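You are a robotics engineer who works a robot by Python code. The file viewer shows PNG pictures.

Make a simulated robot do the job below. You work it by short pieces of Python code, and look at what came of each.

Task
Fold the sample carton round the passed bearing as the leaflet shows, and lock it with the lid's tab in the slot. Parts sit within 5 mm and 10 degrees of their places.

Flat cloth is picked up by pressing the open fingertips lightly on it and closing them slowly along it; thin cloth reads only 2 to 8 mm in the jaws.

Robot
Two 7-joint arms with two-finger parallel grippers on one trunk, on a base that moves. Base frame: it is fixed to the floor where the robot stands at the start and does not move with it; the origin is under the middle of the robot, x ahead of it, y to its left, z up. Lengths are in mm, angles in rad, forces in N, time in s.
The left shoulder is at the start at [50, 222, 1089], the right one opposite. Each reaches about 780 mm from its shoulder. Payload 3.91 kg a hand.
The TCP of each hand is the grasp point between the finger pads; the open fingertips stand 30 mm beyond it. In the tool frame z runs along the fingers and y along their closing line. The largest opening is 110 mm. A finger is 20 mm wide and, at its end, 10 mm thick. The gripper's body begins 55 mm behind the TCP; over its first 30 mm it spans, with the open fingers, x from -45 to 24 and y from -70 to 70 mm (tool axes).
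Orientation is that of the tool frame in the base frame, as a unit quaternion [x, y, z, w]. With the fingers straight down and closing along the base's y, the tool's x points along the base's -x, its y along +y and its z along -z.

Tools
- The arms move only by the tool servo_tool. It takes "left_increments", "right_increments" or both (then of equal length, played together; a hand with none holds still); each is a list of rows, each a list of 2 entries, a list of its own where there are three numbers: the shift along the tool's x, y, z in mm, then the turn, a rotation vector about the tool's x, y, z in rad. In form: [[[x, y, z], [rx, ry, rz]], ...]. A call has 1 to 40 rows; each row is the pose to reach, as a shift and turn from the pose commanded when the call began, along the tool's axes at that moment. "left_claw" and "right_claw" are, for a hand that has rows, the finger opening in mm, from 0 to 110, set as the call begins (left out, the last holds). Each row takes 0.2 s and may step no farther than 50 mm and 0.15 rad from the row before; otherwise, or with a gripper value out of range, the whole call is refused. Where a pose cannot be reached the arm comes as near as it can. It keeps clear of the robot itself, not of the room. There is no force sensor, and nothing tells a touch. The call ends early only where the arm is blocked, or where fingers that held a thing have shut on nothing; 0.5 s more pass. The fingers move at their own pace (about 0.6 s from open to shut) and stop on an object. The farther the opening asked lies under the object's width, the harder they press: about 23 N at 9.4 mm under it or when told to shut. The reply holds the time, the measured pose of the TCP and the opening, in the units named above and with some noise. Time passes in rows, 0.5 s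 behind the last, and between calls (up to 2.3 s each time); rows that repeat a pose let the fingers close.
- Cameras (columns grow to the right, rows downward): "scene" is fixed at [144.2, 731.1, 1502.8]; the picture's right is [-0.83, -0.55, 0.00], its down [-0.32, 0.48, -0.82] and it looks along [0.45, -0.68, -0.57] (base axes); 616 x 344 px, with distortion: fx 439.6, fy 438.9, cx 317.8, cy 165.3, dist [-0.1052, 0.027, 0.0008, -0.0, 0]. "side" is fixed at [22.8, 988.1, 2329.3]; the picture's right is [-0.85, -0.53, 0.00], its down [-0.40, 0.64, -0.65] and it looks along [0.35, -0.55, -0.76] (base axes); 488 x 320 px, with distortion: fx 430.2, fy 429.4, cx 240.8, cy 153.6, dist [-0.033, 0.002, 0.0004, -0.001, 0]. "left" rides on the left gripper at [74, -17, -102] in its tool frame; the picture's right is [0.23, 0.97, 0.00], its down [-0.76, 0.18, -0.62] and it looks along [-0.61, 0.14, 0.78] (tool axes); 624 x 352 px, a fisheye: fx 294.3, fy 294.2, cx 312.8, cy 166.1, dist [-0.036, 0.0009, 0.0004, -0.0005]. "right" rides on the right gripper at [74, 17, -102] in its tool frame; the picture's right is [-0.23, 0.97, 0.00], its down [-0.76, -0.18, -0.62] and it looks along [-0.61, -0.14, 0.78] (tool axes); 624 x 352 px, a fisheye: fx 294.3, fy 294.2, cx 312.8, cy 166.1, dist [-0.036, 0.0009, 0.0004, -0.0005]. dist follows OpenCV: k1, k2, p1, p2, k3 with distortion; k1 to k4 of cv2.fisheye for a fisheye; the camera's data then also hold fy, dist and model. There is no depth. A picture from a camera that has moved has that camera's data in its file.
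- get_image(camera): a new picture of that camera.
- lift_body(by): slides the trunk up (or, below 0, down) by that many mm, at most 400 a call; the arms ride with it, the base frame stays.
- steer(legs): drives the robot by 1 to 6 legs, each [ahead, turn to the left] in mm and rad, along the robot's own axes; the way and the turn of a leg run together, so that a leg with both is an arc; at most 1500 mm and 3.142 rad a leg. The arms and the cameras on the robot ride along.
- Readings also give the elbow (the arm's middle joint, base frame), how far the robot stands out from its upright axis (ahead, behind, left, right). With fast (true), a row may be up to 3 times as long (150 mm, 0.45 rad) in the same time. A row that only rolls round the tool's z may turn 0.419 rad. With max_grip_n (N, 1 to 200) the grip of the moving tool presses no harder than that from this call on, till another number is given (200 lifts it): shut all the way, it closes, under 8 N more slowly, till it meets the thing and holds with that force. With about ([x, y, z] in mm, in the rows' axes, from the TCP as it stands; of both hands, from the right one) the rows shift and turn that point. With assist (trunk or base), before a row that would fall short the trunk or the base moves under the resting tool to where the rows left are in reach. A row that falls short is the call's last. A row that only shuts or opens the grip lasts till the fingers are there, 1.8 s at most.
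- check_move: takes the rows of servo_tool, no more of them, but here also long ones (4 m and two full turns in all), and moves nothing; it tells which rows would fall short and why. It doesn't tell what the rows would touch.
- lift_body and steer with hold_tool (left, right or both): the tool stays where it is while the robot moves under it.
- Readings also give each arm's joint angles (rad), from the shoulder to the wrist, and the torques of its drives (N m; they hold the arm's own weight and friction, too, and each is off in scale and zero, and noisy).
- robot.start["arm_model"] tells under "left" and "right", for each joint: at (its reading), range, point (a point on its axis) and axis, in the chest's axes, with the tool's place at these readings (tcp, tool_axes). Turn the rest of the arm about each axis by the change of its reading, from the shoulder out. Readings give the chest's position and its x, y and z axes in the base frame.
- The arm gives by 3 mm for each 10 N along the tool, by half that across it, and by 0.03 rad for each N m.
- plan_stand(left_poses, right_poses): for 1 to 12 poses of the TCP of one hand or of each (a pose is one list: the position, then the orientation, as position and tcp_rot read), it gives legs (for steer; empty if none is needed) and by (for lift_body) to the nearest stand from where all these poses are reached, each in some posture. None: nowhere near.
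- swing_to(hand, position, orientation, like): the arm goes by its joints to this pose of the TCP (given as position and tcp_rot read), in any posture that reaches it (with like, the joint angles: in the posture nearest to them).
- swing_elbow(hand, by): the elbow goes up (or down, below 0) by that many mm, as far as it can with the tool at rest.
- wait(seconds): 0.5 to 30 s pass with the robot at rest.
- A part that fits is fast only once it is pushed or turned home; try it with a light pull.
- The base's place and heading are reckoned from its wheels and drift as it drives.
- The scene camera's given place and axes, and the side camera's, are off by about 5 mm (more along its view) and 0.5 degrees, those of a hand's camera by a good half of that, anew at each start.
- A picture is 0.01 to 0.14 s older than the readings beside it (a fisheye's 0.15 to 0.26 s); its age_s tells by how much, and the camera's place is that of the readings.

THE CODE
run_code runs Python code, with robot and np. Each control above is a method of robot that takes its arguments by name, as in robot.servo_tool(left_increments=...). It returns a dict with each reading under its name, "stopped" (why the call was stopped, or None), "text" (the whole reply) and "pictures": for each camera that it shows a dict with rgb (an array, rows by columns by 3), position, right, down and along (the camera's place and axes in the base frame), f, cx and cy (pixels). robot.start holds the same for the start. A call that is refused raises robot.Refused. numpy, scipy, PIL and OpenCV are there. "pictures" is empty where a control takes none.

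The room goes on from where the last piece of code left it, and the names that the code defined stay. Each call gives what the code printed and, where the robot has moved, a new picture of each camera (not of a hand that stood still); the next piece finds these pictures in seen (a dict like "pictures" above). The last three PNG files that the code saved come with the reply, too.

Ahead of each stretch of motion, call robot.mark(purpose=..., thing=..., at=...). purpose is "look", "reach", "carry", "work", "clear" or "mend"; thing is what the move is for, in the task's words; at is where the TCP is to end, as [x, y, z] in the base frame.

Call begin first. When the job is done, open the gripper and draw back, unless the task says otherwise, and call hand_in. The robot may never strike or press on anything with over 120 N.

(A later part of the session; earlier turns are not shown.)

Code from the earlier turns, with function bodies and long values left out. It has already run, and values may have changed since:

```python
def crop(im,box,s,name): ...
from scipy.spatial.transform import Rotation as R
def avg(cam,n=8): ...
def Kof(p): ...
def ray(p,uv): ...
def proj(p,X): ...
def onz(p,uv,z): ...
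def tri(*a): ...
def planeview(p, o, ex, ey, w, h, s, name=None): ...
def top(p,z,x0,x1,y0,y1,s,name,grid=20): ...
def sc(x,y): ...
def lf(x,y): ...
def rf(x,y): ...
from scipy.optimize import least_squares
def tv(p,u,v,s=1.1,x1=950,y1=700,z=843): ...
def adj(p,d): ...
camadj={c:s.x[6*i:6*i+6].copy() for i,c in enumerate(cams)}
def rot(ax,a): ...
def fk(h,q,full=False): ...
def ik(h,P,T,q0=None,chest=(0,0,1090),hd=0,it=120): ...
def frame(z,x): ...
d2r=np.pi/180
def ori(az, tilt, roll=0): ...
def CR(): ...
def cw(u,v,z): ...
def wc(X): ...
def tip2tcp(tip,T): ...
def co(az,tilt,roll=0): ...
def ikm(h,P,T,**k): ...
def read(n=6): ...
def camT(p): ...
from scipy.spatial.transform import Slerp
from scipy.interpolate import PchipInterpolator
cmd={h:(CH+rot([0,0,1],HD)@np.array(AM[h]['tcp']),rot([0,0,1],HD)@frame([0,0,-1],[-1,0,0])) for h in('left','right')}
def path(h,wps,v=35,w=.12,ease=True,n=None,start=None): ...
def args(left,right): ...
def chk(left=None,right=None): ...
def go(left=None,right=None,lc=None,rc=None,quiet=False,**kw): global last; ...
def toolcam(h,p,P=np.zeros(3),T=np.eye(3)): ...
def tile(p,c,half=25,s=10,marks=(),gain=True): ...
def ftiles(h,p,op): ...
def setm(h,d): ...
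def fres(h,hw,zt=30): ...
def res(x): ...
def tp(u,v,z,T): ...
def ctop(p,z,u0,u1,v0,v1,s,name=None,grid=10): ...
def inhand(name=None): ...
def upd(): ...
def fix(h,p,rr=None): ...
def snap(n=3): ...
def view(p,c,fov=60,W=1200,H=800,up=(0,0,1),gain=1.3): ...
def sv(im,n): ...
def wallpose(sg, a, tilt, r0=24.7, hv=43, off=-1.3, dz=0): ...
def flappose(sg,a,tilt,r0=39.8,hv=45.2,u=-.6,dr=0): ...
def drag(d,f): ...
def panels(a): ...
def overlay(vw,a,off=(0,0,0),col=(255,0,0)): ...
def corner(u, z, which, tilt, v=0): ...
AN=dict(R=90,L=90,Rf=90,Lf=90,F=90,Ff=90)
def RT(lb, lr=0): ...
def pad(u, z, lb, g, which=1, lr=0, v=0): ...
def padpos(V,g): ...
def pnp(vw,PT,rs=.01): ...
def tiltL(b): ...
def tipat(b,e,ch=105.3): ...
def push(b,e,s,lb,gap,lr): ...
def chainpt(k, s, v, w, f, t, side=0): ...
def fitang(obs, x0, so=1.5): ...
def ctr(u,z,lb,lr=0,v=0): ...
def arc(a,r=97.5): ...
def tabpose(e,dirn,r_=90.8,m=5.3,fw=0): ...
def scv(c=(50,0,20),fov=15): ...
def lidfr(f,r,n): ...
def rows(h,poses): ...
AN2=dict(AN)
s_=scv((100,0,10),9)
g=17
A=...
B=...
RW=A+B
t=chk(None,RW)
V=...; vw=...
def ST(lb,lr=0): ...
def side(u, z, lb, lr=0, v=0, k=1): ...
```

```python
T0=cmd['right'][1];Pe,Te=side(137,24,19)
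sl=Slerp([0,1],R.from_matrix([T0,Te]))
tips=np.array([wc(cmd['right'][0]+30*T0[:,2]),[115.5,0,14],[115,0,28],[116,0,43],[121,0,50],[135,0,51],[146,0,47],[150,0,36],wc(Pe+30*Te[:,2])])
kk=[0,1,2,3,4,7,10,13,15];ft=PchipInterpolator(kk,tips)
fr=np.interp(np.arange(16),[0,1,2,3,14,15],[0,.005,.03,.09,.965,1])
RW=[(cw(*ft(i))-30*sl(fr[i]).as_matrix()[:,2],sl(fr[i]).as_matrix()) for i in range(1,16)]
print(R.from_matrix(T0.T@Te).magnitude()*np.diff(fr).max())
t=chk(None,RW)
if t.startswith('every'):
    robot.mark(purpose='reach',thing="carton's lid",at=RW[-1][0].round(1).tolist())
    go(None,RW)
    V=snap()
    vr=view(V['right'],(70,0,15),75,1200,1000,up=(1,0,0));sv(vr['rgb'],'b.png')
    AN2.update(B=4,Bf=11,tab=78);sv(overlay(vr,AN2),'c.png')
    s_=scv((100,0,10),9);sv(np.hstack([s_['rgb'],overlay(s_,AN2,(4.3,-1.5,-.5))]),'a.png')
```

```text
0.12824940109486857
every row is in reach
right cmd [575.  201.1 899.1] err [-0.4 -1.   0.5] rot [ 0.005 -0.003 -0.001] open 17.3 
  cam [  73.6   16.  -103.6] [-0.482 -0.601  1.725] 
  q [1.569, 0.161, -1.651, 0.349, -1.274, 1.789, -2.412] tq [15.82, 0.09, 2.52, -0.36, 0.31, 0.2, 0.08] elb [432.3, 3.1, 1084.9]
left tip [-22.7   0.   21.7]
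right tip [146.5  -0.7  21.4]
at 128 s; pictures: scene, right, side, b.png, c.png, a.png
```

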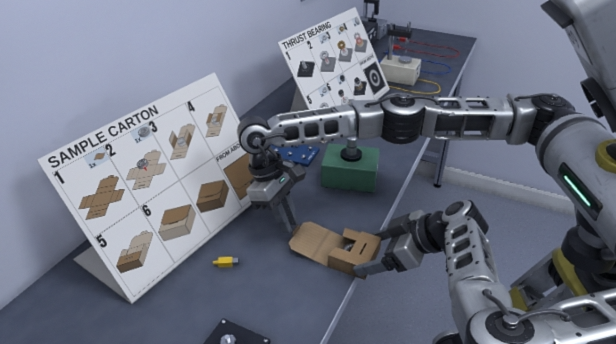

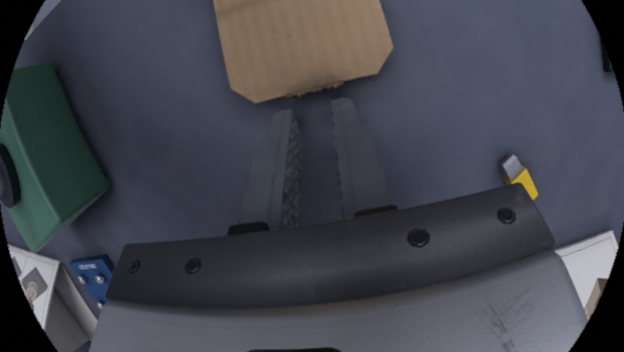

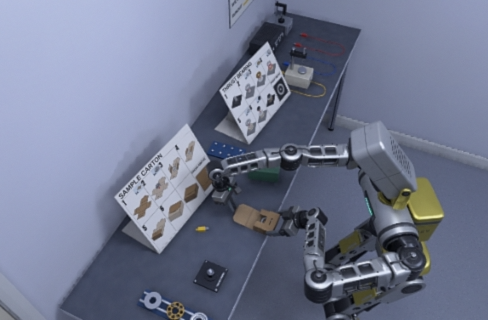

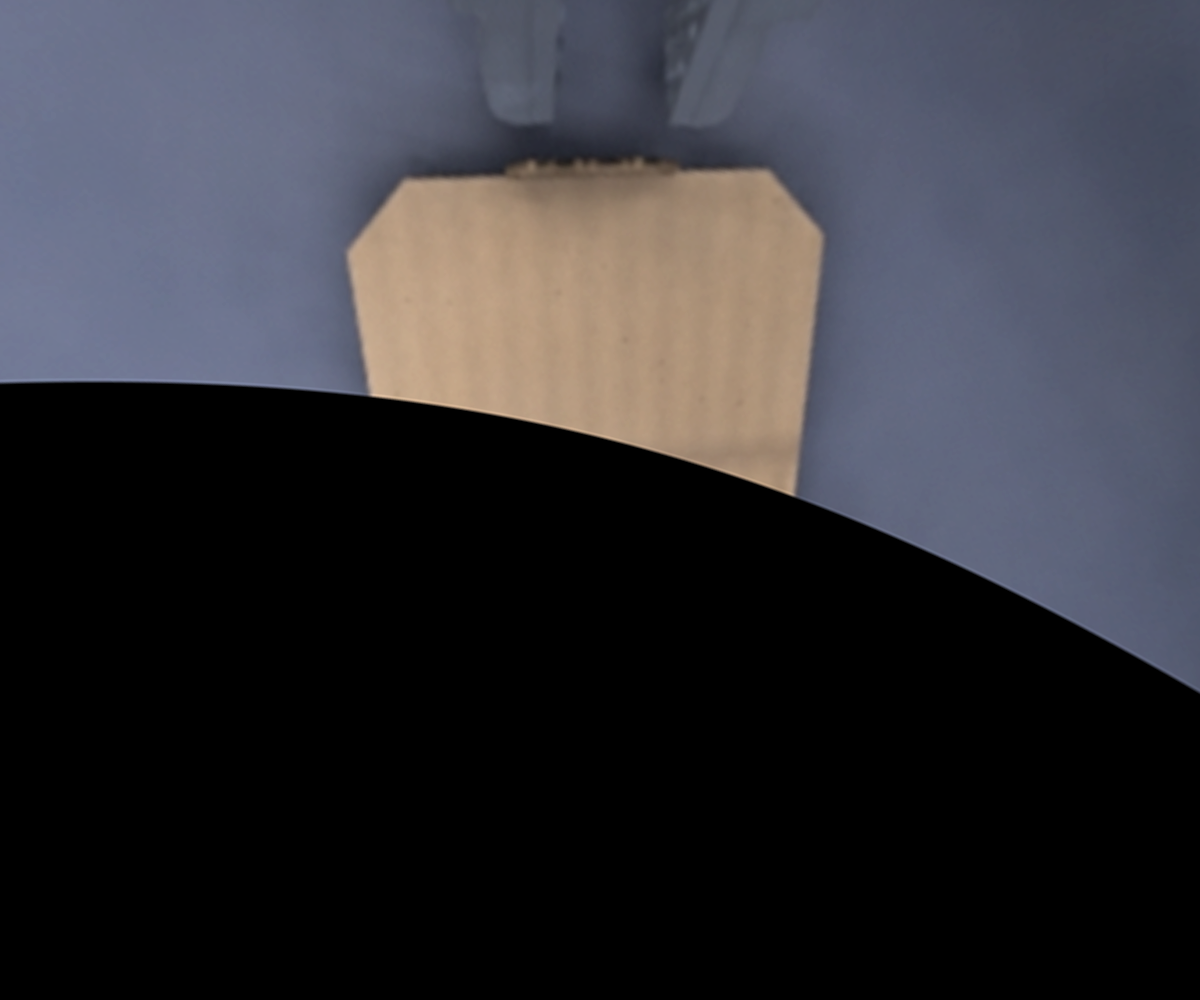

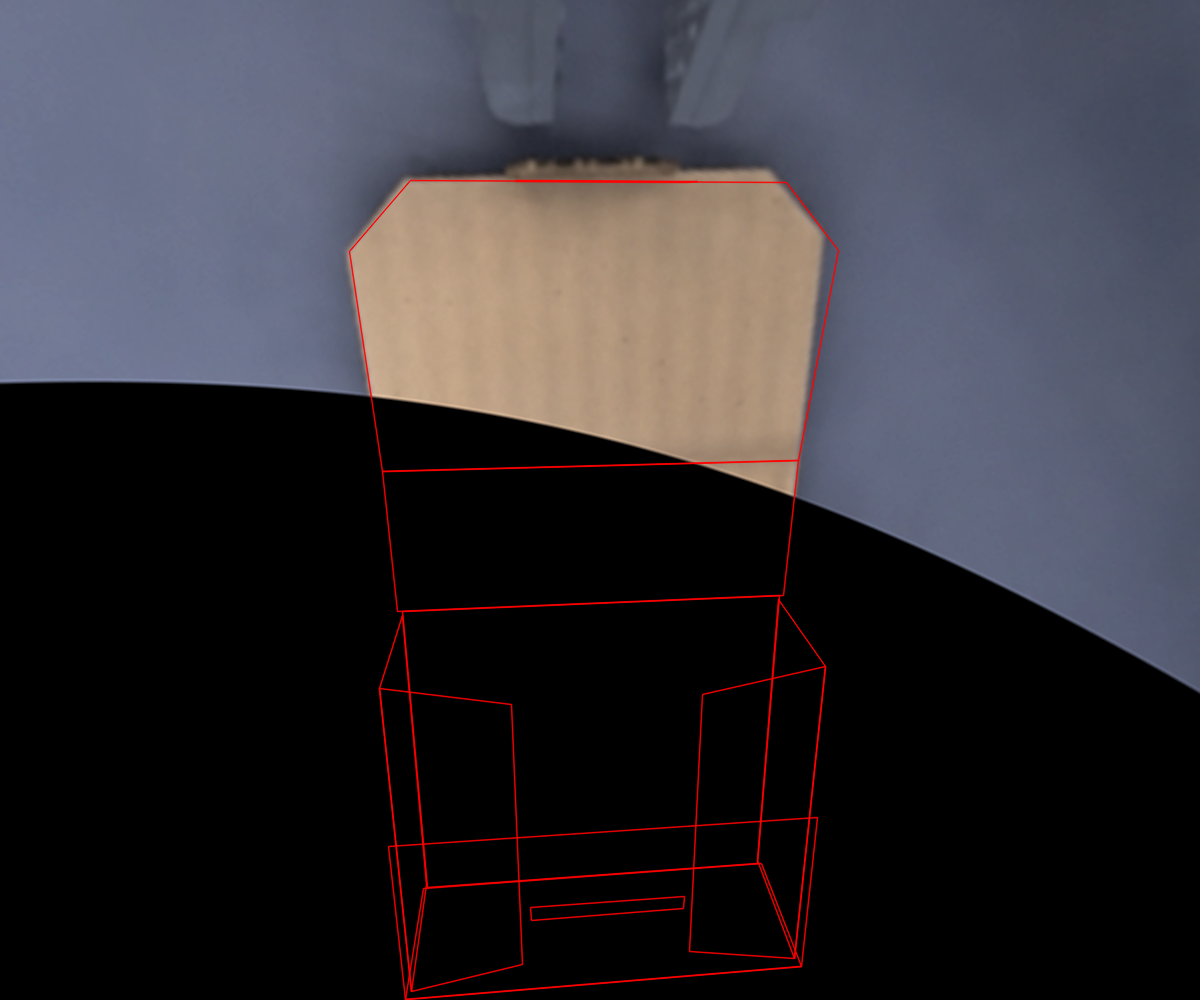

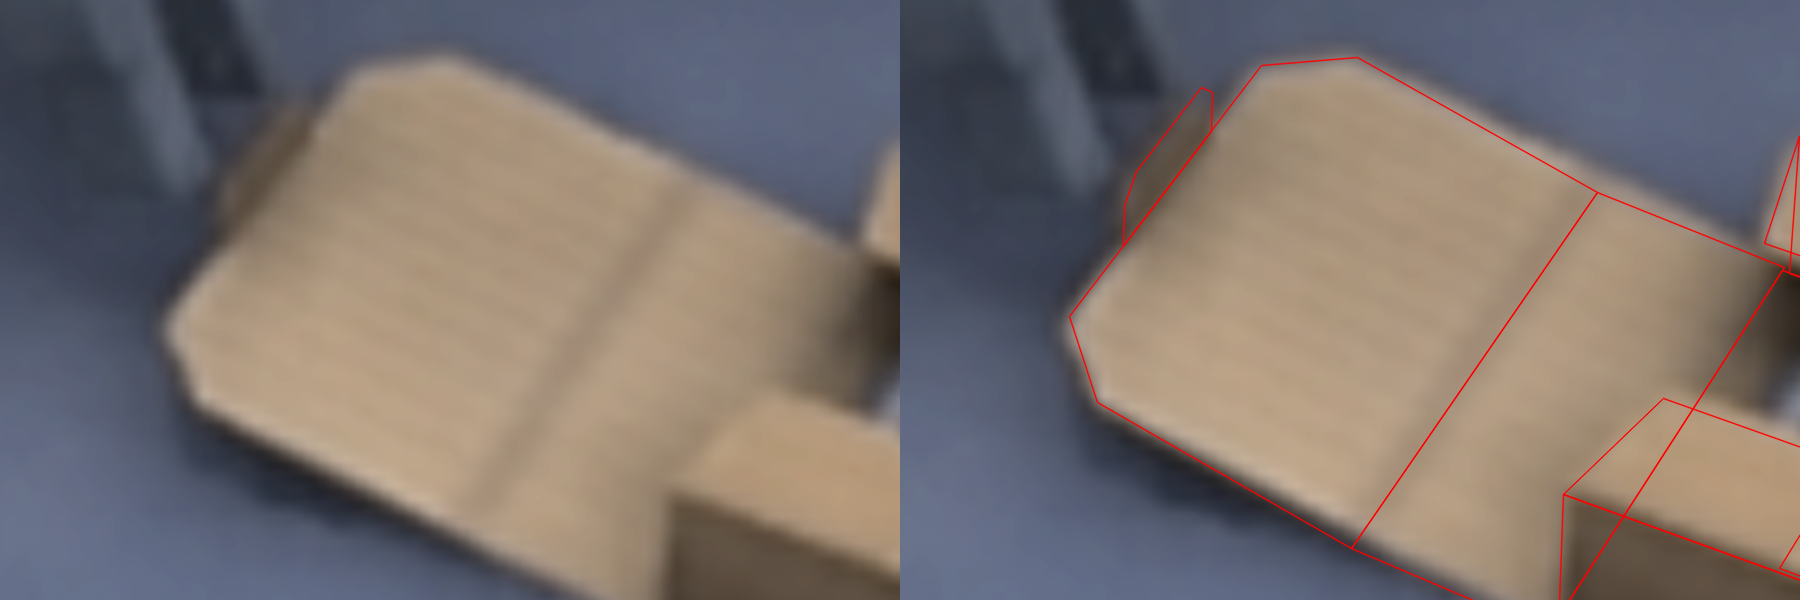

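```python
x=fitang([(vr,[((1,58,33,1),(405,179)),((1,58,-33,1),(769,168)),((1,46,45,1),(347,254)),((1,46,-45,1),(825,236)),((2,13.3,11,0),(525,164)),((2,13.3,-11,0),(655,161)),((0,34,-45,1),(801,452))])],[4,11,75])
print(wc(V['right']['position']))
vz=view(V['right'],(130,0,22),20,1200,600,up=(1,0,0));sv(vz['rgb'],'b.png')
# natural quasi-static path
def M(a,rest,amax): 
    return (a-rest) if a<amax else a-max(rest,.57*(a-12))
from scipy.optimize import brentq
lb=21
for D in range(20,171,10):
    def h(w):
        f=D-w
        fd=max(180-lb,D+90)*d2r; s=58 if D<90-lb else 48
        df=s*np.sin(fd-D*d2r);dw=df+34*np.sin(fd-w*d2r)
        return M(w,4,19)*df-M(f,10,30)*dw
    w=brentq(h,0,D);s=58 if D<90-lb else 48
    print(D,round(w,1),round(D-w,1),chainpt(1,s,0,w,D-w,0,-1).round(1),chainpt(2,13.3,0,w,D-w,73).round(1))
```

```text
w,f,t [ 3.   6.  77.2] +- [3.  3.5 1.7] cost 14.8
[[ 0.358 -2.07   0.153 -0.012 -0.     0.029]]
tab crease [131.2   0.   11.7] tip [132.1   0.   25. ]
[120.983  14.049 164.915]
20 7.5 12.5 [128.5   0.   24.3] [127.5   0.   38.3]
30 13.4 16.6 [123.7   0.   37. ] [120.3   0.   50.6]
40 19.4 20.6 [117.    0.   48.8] [111.3   0.   61.6]
50 27.3 22.7 [108.1   0.   60.3] [100.3   0.   71.9]
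60 35.3 24.7 [97.4  0.  70.2] [87.7  0.  80.3]
70 44.2 25.8 [81.5  0.  69.3] [73.6  0.  87. ]
80 52.0 28.0 [70.   0.  74.7] [59.1  0.  90.7]
90 59.2 30.8 [58.2  0.  78. ] [44.7  0.  91.8]
100 64.8 35.2 [46.9  0.  78.9] [31.2  0.  90.3]
110 70.2 39.8 [35.8  0.  78.1] [18.4  0.  86.5]
120 75.3 44.7 [25.3  0.  75.6] [ 6.7  0.  80.9]
130 80.0 50.0 [15.6  0.  71.5] [-3.6  0.  73.5]
140 84.3 55.7 [ 7.1  0.  66. ] [-12.2   0.   64.6]
150 87.9 62.1 [ 0.   0.  59.4] [-18.7   0.   54.7]
160 90.6 69.4 [-5.2  0.  51.9] [-22.9   0.   44. ]
170 91.8 78.2 [-8.2  0.  43.8] [-24.2   0.   33. ]
at 128 s; pictures: b.png
```

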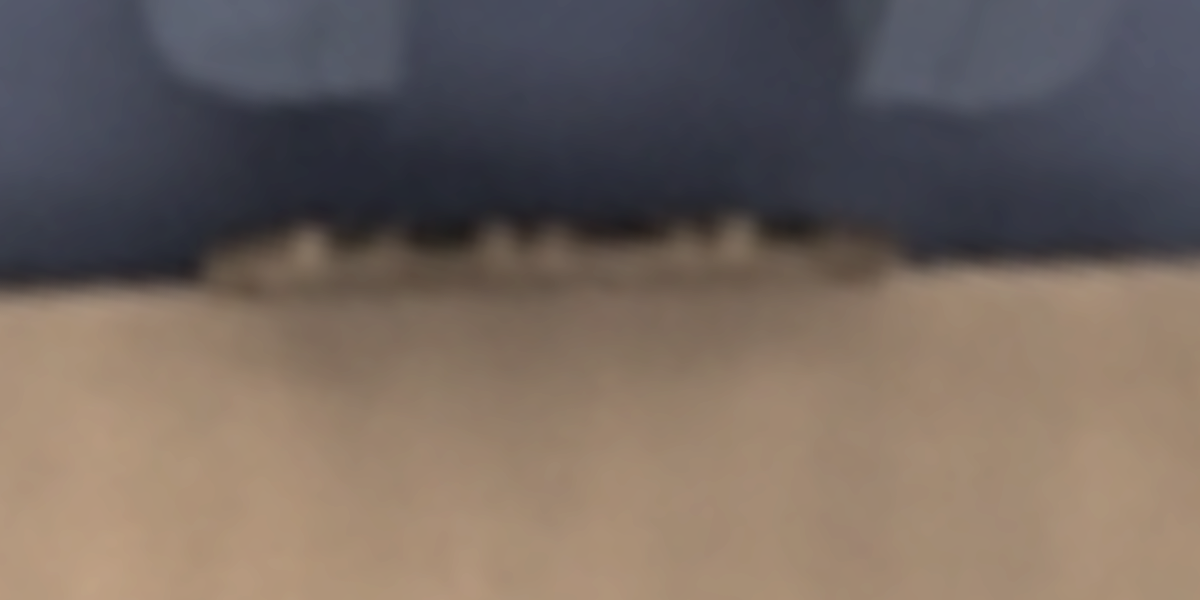

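```python
V=snap(6)
vl=view(V['left'],(40,0,33),42,1400,400)
AN2.update(B=4,Bf=10,tab=74)
sv(np.vstack([vl['rgb'],overlay(vl,AN2)]),'a.png');print(wc(V['left']['position']))
```

```text
left tip [-22.7   0.   21.7]
right tip [146.5  -0.7  21.4]
[-173.586  -17.638   55.665]
at 128 s; pictures: a.png
```

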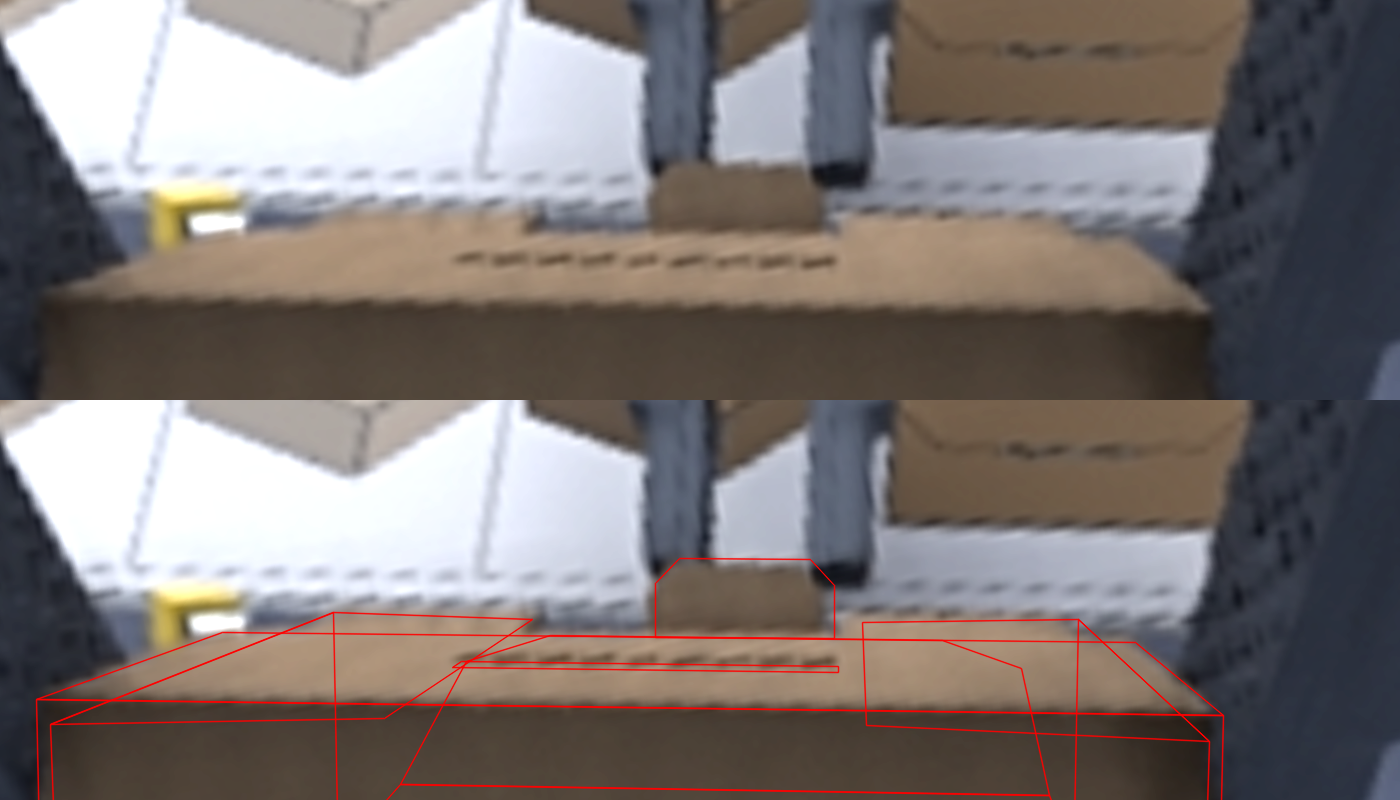

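```python
tab_=[(14,4),(20,7.5),(30,13),(40,19),(50,26),(60,33),(70,40.5),(80,47),(90,53),(100,58.5),(110,63.5),(120,68),(130,72),(140,75.5),(150,78.3),(163.5,80.5)]
wD=PchipInterpolator(*np.array(tab_).T)
def sweep(D):
    w=float(wD(D));lb=float(np.interp(D,[0,70,160],[21,21,8]))
    m=float(np.interp(D,[14,60],[6.3,9.5]))
    if D<69:
        p=chainpt(1,58.5,0,w,D-w,0,-1)-m*np.array([np.cos(69*d2r),0,np.sin(69*d2r)])
    else: p=chainpt(1,58.5-m,0,w,D-w,0,-1)
    return side(p[0],p[2],lb,v=.8)
RW=[side(135,18,19.6,v=.3),side(132.5,11.5,20.5,v=.6),side(130,9.3,21,v=.8)]+[sweep(D) for D in(14.5,18,24,32,42,54,66,78,90,102,114,126,137,147,155,160.5,163,163.5)]
for p,T in RW:print(wc(p+30*T[:,2]+10*T[:,0]).round(1),wc(p+30*T[:,2]-10*T[:,0]).round(1))
t=chk(None,RW)
if t.startswith('every'):
    robot.mark(purpose='work',thing="carton's back wall and lid",at=RW[-1][0].round(1).tolist())
    go(None,RW)
    V=snap()
    AN2.update(B=80.5,Bf=83,tab=75)
    vr=view(V['right'],(-10,0,35),52,1300,900,up=(1,0,0));sv(vr['rgb'],'b.png')
    vl=view(V['left'],(-10,0,40),42,1400,500);sv(np.vstack([vl['rgb'],overlay(vl,AN2)]),'c.png')
    s_=scv((0,0,30),9);sv(np.hstack([s_['rgb'],overlay(s_,AN2,(4.3,-1.5,-.5))]),'a.png')
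```

```text
[135.    0.3  18. ] [153.8   0.3  11.3]
[132.5   0.6  11.5] [151.2   0.6   4.5]
[130.    0.8   9.3] [148.7   0.8   2.1]
[128.5   0.8  11.3] [147.1   0.8   4.1]
[127.3   0.8  15.7] [146.    0.8   8.6]
[124.8   0.8  23.1] [143.4   0.8  15.9]
[120.3   0.8  32.4] [138.9   0.8  25.2]
[112.9   0.8  43.4] [131.6   0.8  36.3]
[101.5   0.8  55.5] [120.2   0.8  48.4]
[88.   0.8 65.7] [106.7   0.8  58.6]
[74.6  0.8 72.9] [93.5  0.8 66.1]
[61.2  0.8 76.9] [80.2  0.8 70.7]
[47.8  0.8 78.1] [67.   0.8 72.5]
[34.9  0.8 76.7] [54.3  0.8 71.7]
[23.2  0.8 72.9] [42.7  0.8 68.4]
[13.7  0.8 67.5] [33.4  0.8 63.6]
[ 6.6  0.8 61.3] [26.3  0.8 57.8]
[ 2.2  0.8 55.5] [22.   0.8 52.5]
[-0.1  0.8 51.3] [19.7  0.8 48.5]
[-1.   0.8 49.3] [18.8  0.8 46.5]
[-1.2  0.8 48.9] [18.6  0.8 46.1]
every row is in reach
right cmd [433.1 180.7 927.2] err [ 0.6 -0.5 -0.4] rot [ 0.002 -0.001 -0.004] open 17.4 
  cam [  71.8   18.3 -103.5] [-0.479 -0.603  1.728] 
  q [1.693, 0.55, -1.653, 1.573, -1.326, 1.555, -1.6] tq [12.17, -0.65, 6.09, -0.94, 0.08, -0.02, 0.01] elb [472.0, -103.9, 1118.1]
left tip [-22.7   0.   21.7]
right tip [ 9.9  0.9 47.5]
at 132 s; pictures: scene, right, side, b.png, c.png, a.png
```

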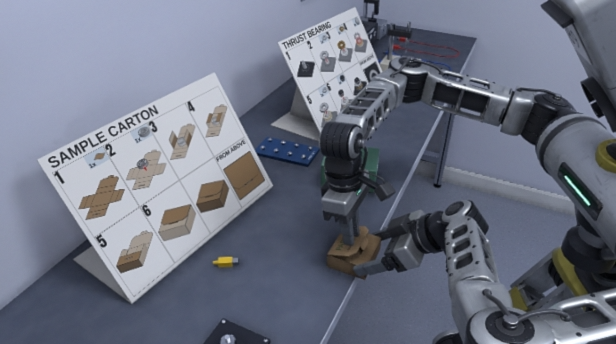

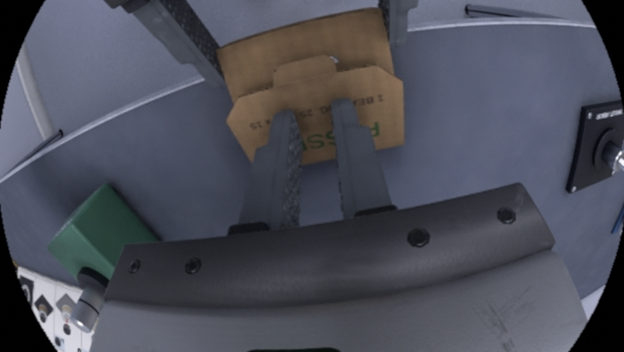

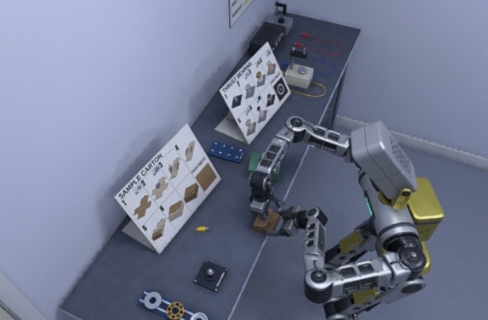

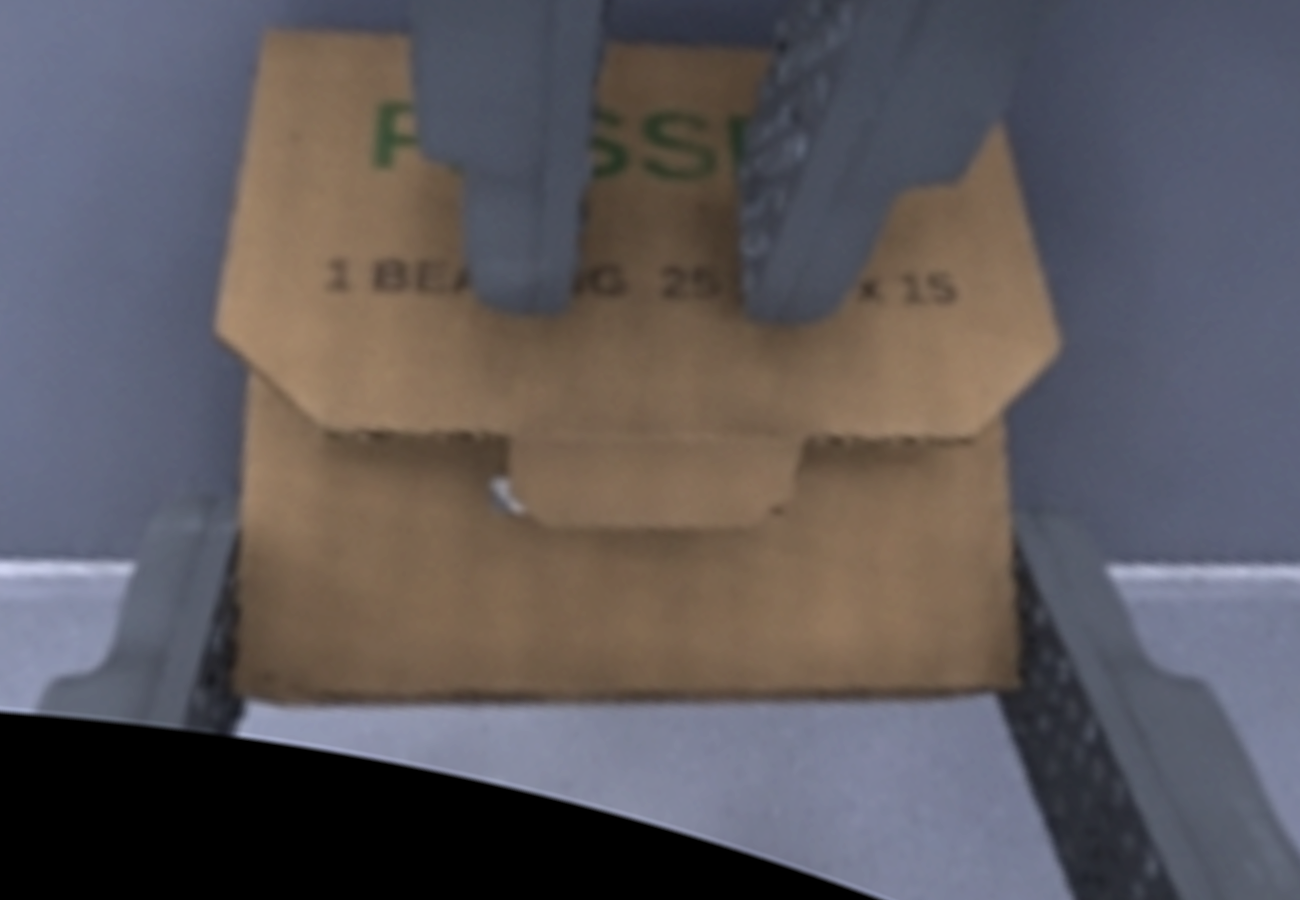

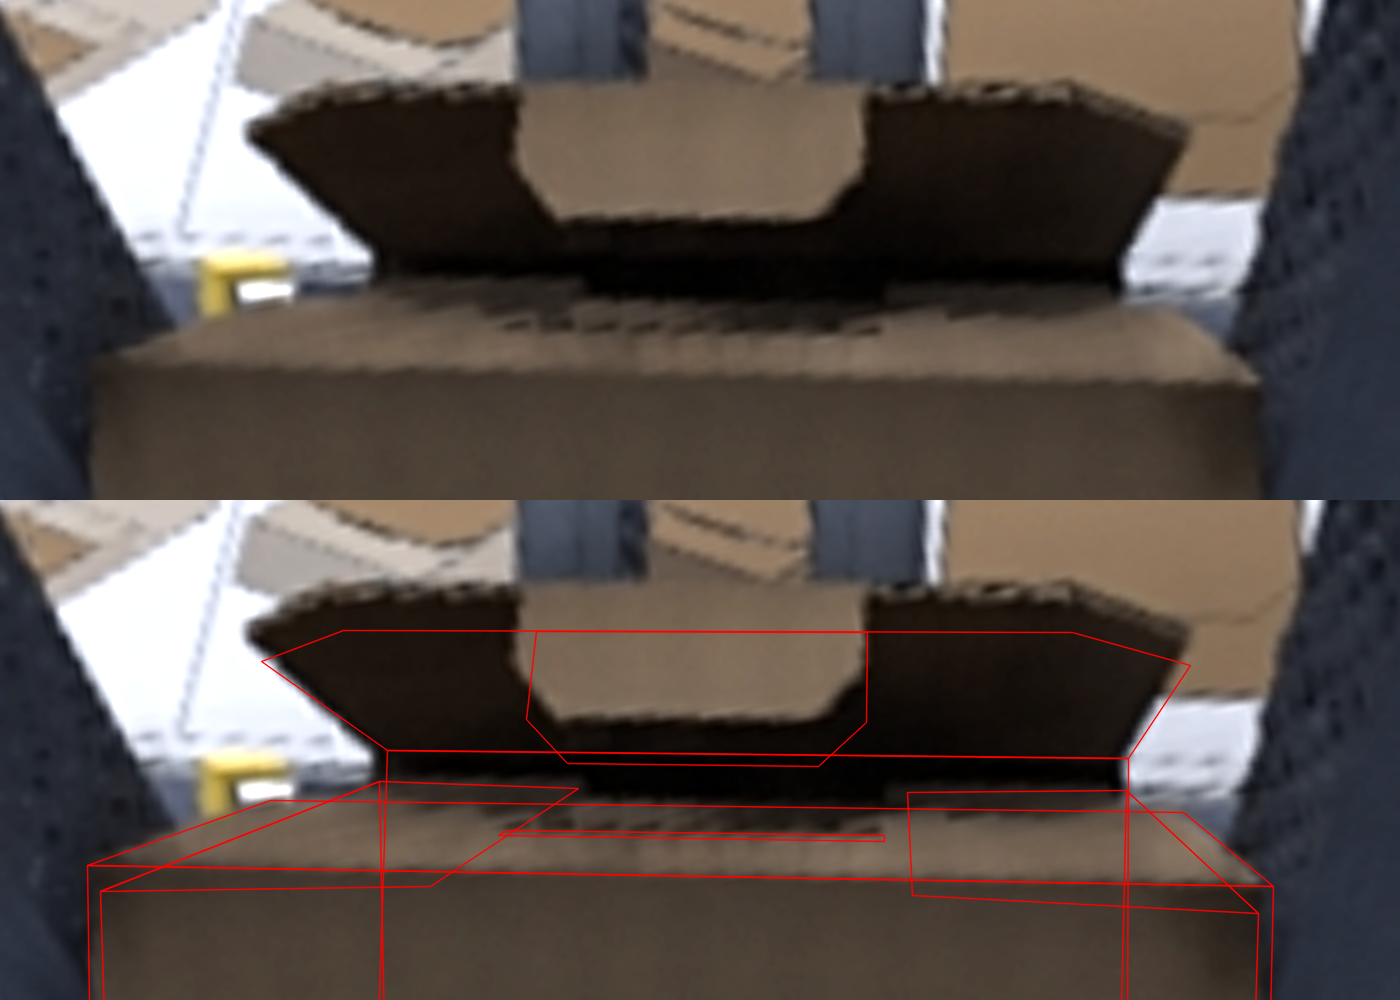

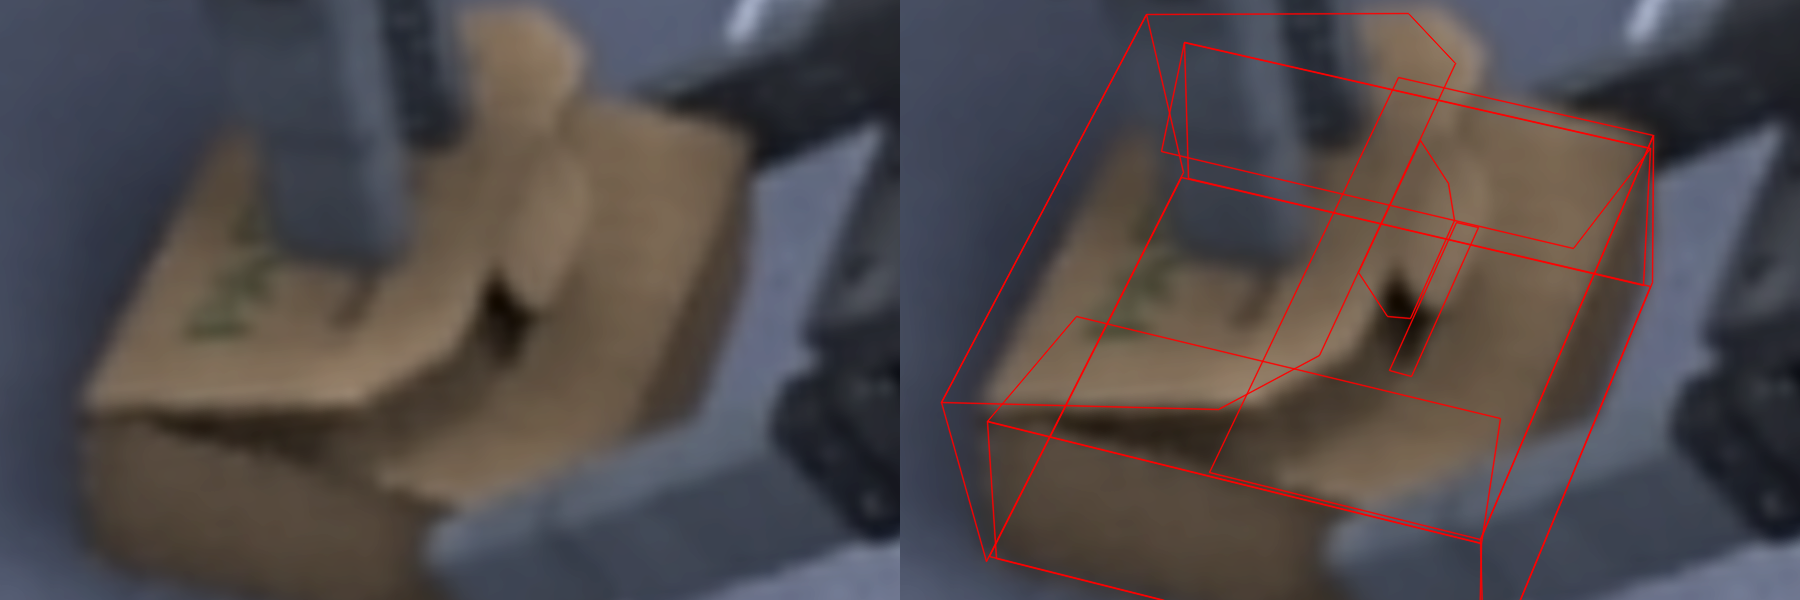

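```python
BOXr=lambda a,b:[((-38.9,45,34),a),((-38.9,-45,34),b)]
x=fitang([(vr,[((1,0,45,-1),(265,31)),((1,46,45,-1),(215,330)),((1,46,-45,-1),(1063,347)),((1,58,33,-1),(327,428)),((1,58,-33,-1),(972,436)),((2,13.3,11,-1),(544,527)),((2,13.3,-11,-1),(752,528))]+BOXr((238,693),(1019,688))),
(vl,[((1,46,45,0),(247,130)),((1,46,-45,0),(1191,132)),((2,13.3,11,-1),(558,219)),((2,13.3,-11,-1),(818,219)),((2,0,15,-1),(520,84)),((2,0,-15,-1),(866,84))]+BOXr((92,366),(1258,385)))],[90,70,75])
def back(vw,d,uv,z):
    Q=R.from_rotvec(d[3:]).as_matrix()
    s=least_squares(lambda y:proj(vw,cw(*(Q@np.r_[y,z]+d[:3])))-uv,[0,0]);return s.x.round(1)
print('slot',back(vr,x[3:9],(490,479),34),back(vr,x[3:9],(490,516),34),back(vr,x[3:9],(783,516),34))
print(wc(vr['position']))
vz=view(V['right'],(-17,0,35),24,1300,600,up=(1,0,0));sv(vz['rgb'],'b.png')
P,T=V['right']['P'],V['right']['T'];print(wc(P+30*T[:,2]+10*T[:,0]),proj(vr,P+30*T[:,2]+10*T[:,0]+8.7*T[:,1]))
```

```text
w,f,t [90.1 68.8 79.8] +- [0.4 0.5 0.9] cost 27.3
[[ 2.047  0.958 -3.361 -0.004 -0.004  0.011]
 [ 2.118  0.323 -0.858 -0.001 -0.005 -0.   ]]
tab crease [-14.2   0.   55.6] tip [-21.1   0.   44.2]
slot [-14.6  17.3] [-19.   17.2] [-18.8 -17.2]
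[-42.237  16.16  183.596]
[-0.034  0.965 48.917] [573.128 327.484]
at 132 s; pictures: b.png
```

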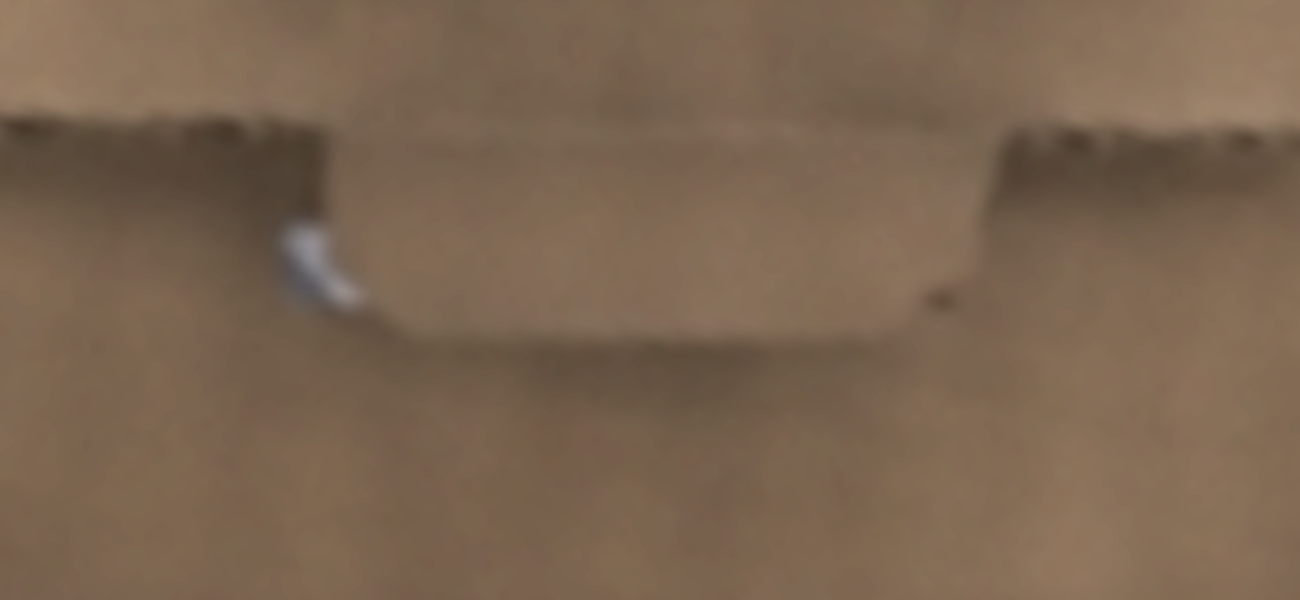

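```python
def ikc(u,z,t,x0=(85,80)):
    return least_squares(lambda y:chainpt(2,13.3,0,y[0],y[1],t)[[0,2]]-[u,z],x0).x
def edge_now():
    P,T=cmd['right'];return wc(P+30*T[:,2]+10*T[:,0])
e0=edge_now();c0=chainpt(1,44,0,x[0],x[1],0,-1)
RW=[]
for u,z in((-20.2,42),(-18.8,38.3),(-17.8,35.7),(-17.1,34.2),(-16.6,33),(-16.4,32.5)):
    w_,f_=ikc(u,z,79);e=e0+chainpt(1,44,0,w_,f_,0,-1)-c0;print(round(w_,1),round(f_,1),e.round(1))
    RW.append(side(e[0],e[2],8,v=.8))
def look():
    global V,vr,vl,vz
    V=snap(4)
    vr=view(V['right'],(-10,0,35),52,1300,900,up=(1,0,0));sv(vr['rgb'],'b.png')
    vl=view(V['left'],(-10,0,40),42,1400,500);sv(vl['rgb'],'c.png')
    sv(scv((0,0,30),9)['rgb'],'a.png')
t=chk(None,RW)
if t.startswith('every'):
    robot.mark(purpose='work',thing="lid's tab into the slot",at=RW[-1][0].round(1).tolist())
    go(None,RW);look()
```

```text
87.8 73.3 [-0.4  0.8 47.4]
84.9 79.5 [ 0.6  0.8 44.8]
83.0 83.7 [ 1.2  0.8 43. ]
81.8 86.2 [ 1.7  0.8 41.9]
81.0 88.1 [ 2.   0.8 41.1]
80.7 88.8 [ 2.1  0.8 40.7]
every row is in reach
right cmd [436.4 181.2 919. ] err [ 0.  -0.5  1.7] rot [ 0.002 -0.003 -0.002] open 17.4 
  cam [  71.6   17.8 -106. ] [-0.479 -0.604  1.727] 
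  q [1.681, 0.55, -1.658, 1.564, -1.337, 1.546, -1.613] tq [10.86, -0.29, 5.18, -0.4, 0.19, -0.09, -0.02] elb [473.9, -101.8, 1116.5]
left tip [-22.7   0.   21.7]
right tip [13.   0.8 41.6]
at 134 s; pictures: scene, right, side, b.png, c.png, a.png
```

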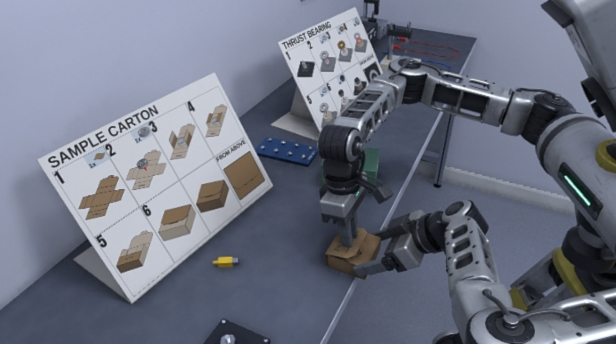

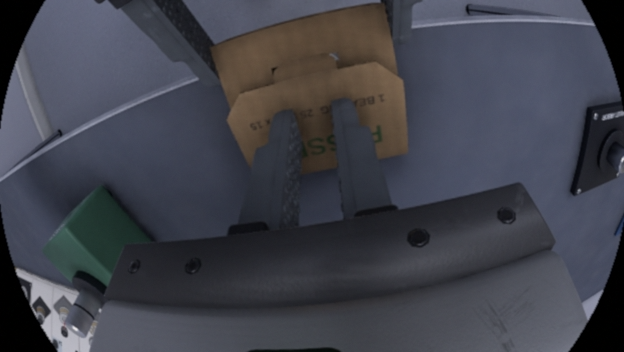

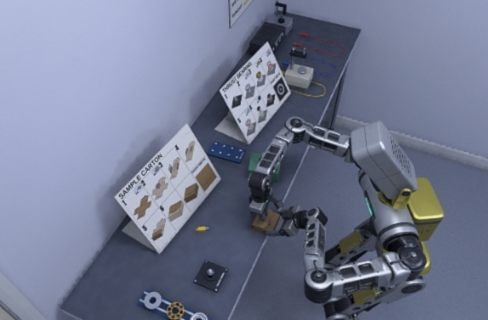

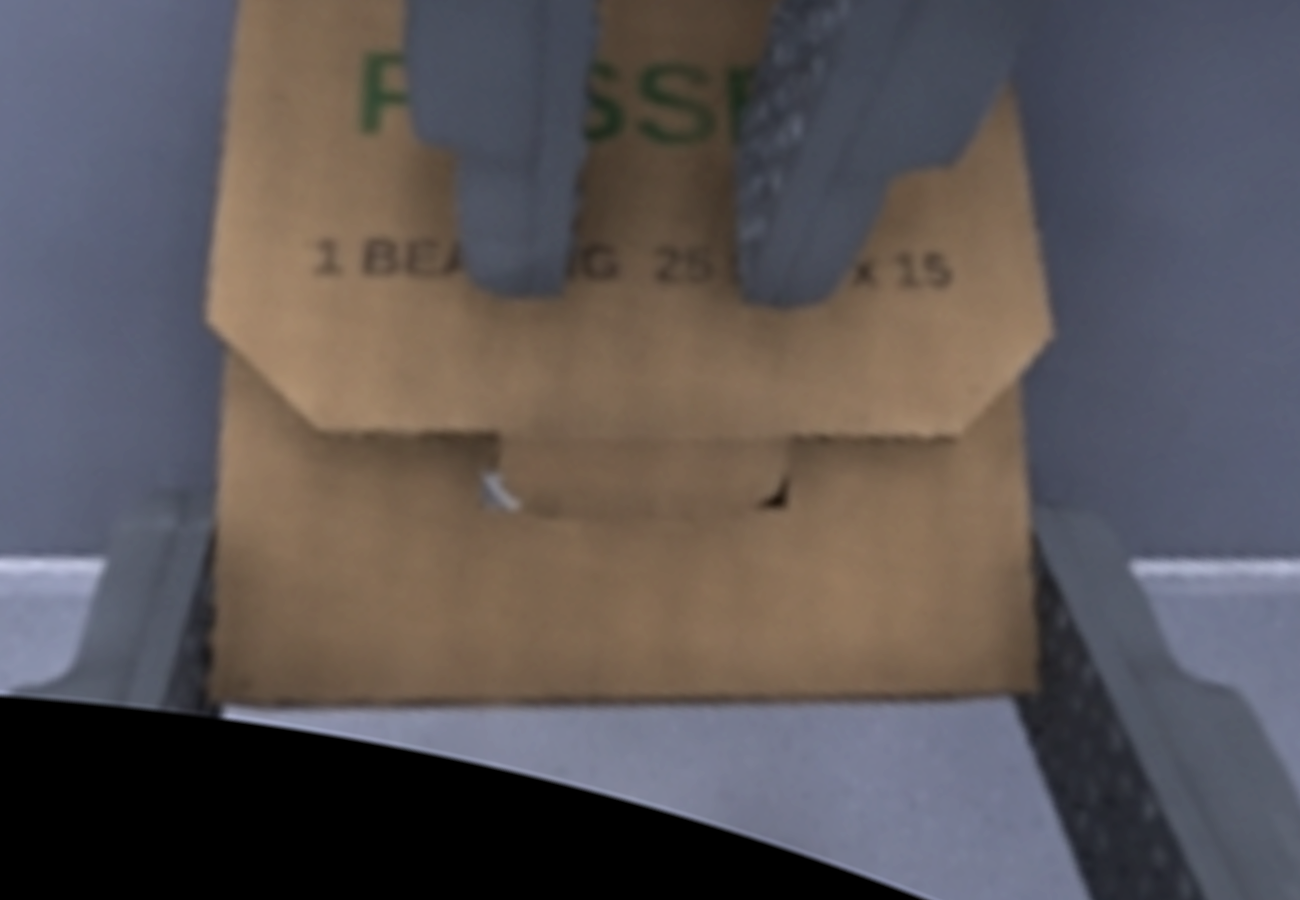

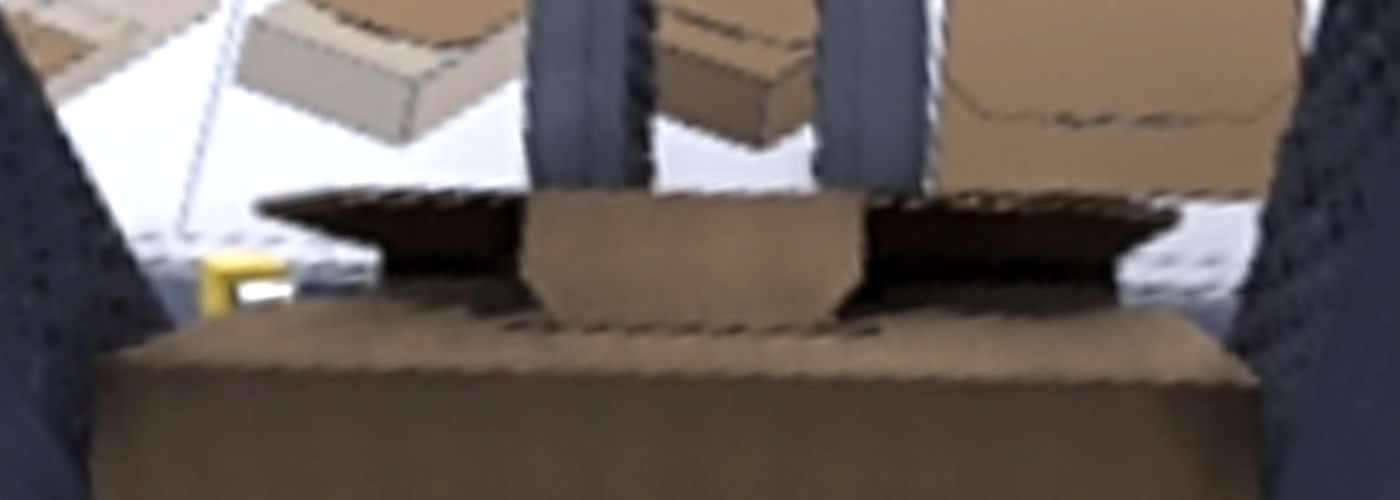

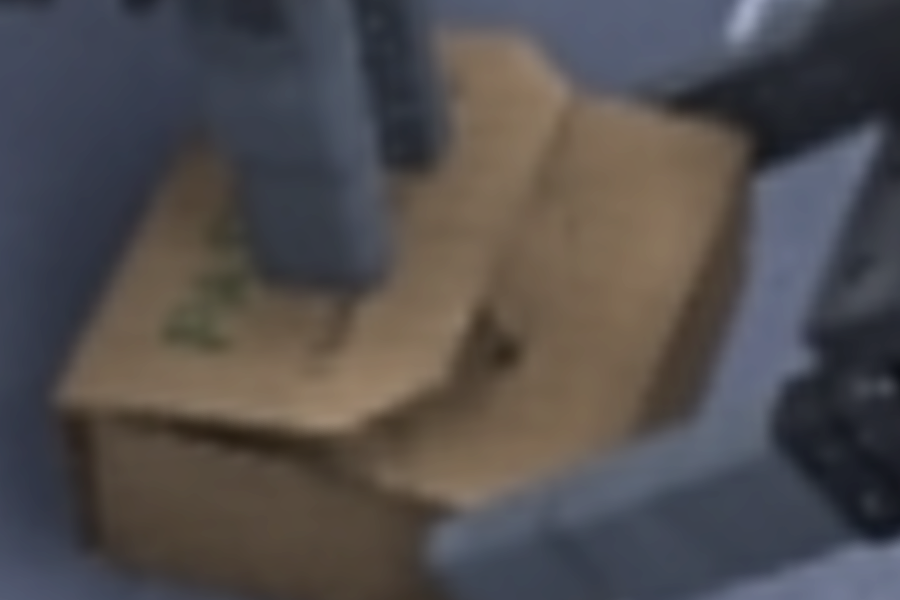

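```python
x=fitang([(vr,[((1,46,45,-1),(204,318)),((1,46,-45,-1),(1055,333)),((1,58,33,-1),(318,428)),((1,58,-33,-1),(958,434)),((2,13.3,11,-1),(532,516)),((2,13.3,-11,-1),(742,515))]+BOXr((210,695),(1039,690))),
(vl,[((1,46,45,0),(254,207)),((1,46,-45,0),(1182,215)),((2,0,15,-1),(527,190)),((2,0,-15,-1),(865,196))]+BOXr((92,366),(1258,385)))],[85,80,75])
print('slot',back(vr,x[3:9],(483,468),34),back(vr,x[3:9],(483,509),34),back(vr,x[3:9],(786,507),34))
V=snap(12)
def enh(im):
    g_=im.astype(float).mean(2);lo,hi=np.percentile(g_,[1,99]);return np.clip((g_-lo)/(hi-lo)*255,0,255).astype(np.uint8)
vz=view(V['right'],(-15,0,33),22,1300,500,up=(1,0,0));sv(enh(vz['rgb']),'b.png')
vy=view(V['left'],(-17,0,38),20,1300,600);sv(enh(vy['rgb']),'c.png')
```

```text
w,f,t [83.4 85.2 73.7] +- [0.4 0.5 1.1] cost 21.6
[[ 2.859  1.195 -1.388 -0.008 -0.004  0.011]
 [ 2.252  0.581 -0.999  0.001 -0.003  0.002]]
tab crease [-12.9   0.   46. ] tip [-19.1   0.   34.3]
slot [-14.5  16.9] [-19.   16.8] [-18.6 -16.9]
left tip [-22.7   0.   21.7]
right tip [13.   0.8 41.6]
at 134 s; pictures: b.png, c.png
```

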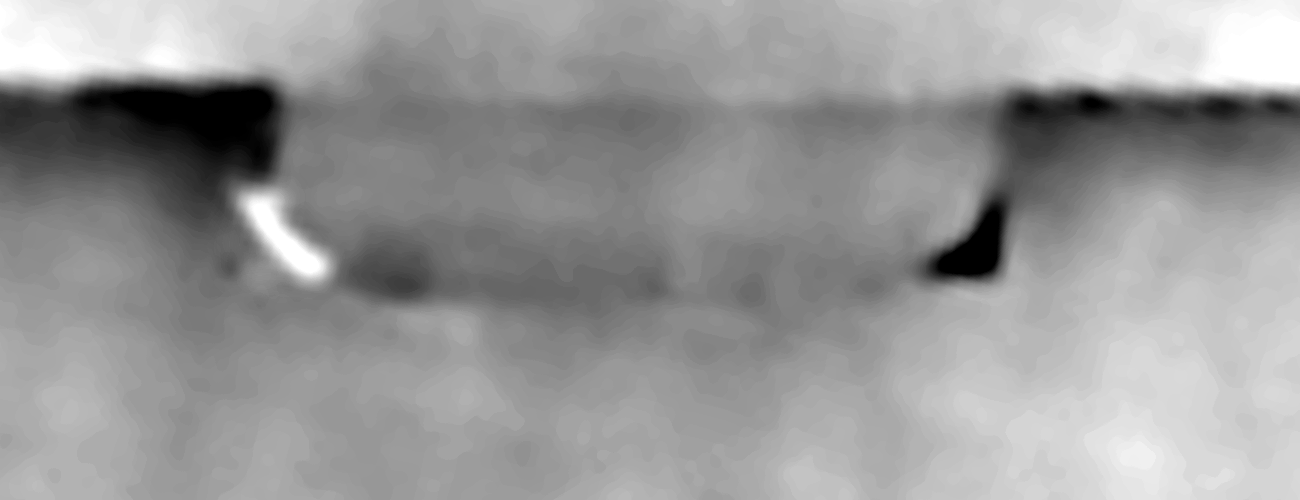

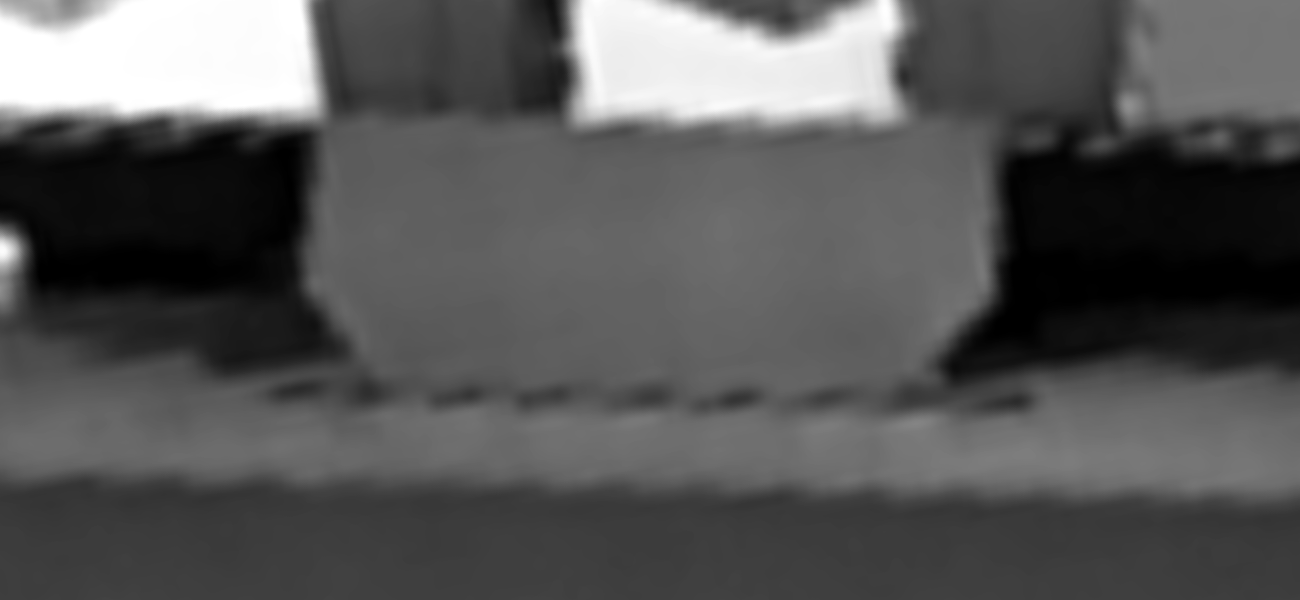

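```python
e0=edge_now()
RW=[side(e0[0]+du,e0[2]+dz,8,v=.8) for du,dz in((.8,2.2),(2.1,2.2),(2.3,.5),(2.1,-.9),(2.0,-1.1))]
robot.mark(purpose='work',thing="lid's tab into the slot",at=RW[-1][0].round(1).tolist())
go(None,RW);look()
vz=view(V['right'],(-15,0,33),22,1300,500,up=(1,0,0));sv(enh(vz['rgb']),'a.png')
```

```text
right cmd [438.3 181.5 917.9] err [1.5 0.1 1.7] rot [ 0.002 -0.003 -0.002] open 17.9 
  cam [  71.9   17.4 -104.8] [-0.479 -0.603  1.727] 
  q [1.677, 0.546, -1.658, 1.553, -1.339, 1.546, -1.621] tq [11.07, -0.33, 5.55, 0.11, 0.27, -0.24, 0.1] elb [475.4, -103.7, 1116.7]
left tip [-22.7   0.   21.7]
right tip [15.8  1.  40. ]
at 135 s; pictures: scene, side, b.png, c.png, a.png
```

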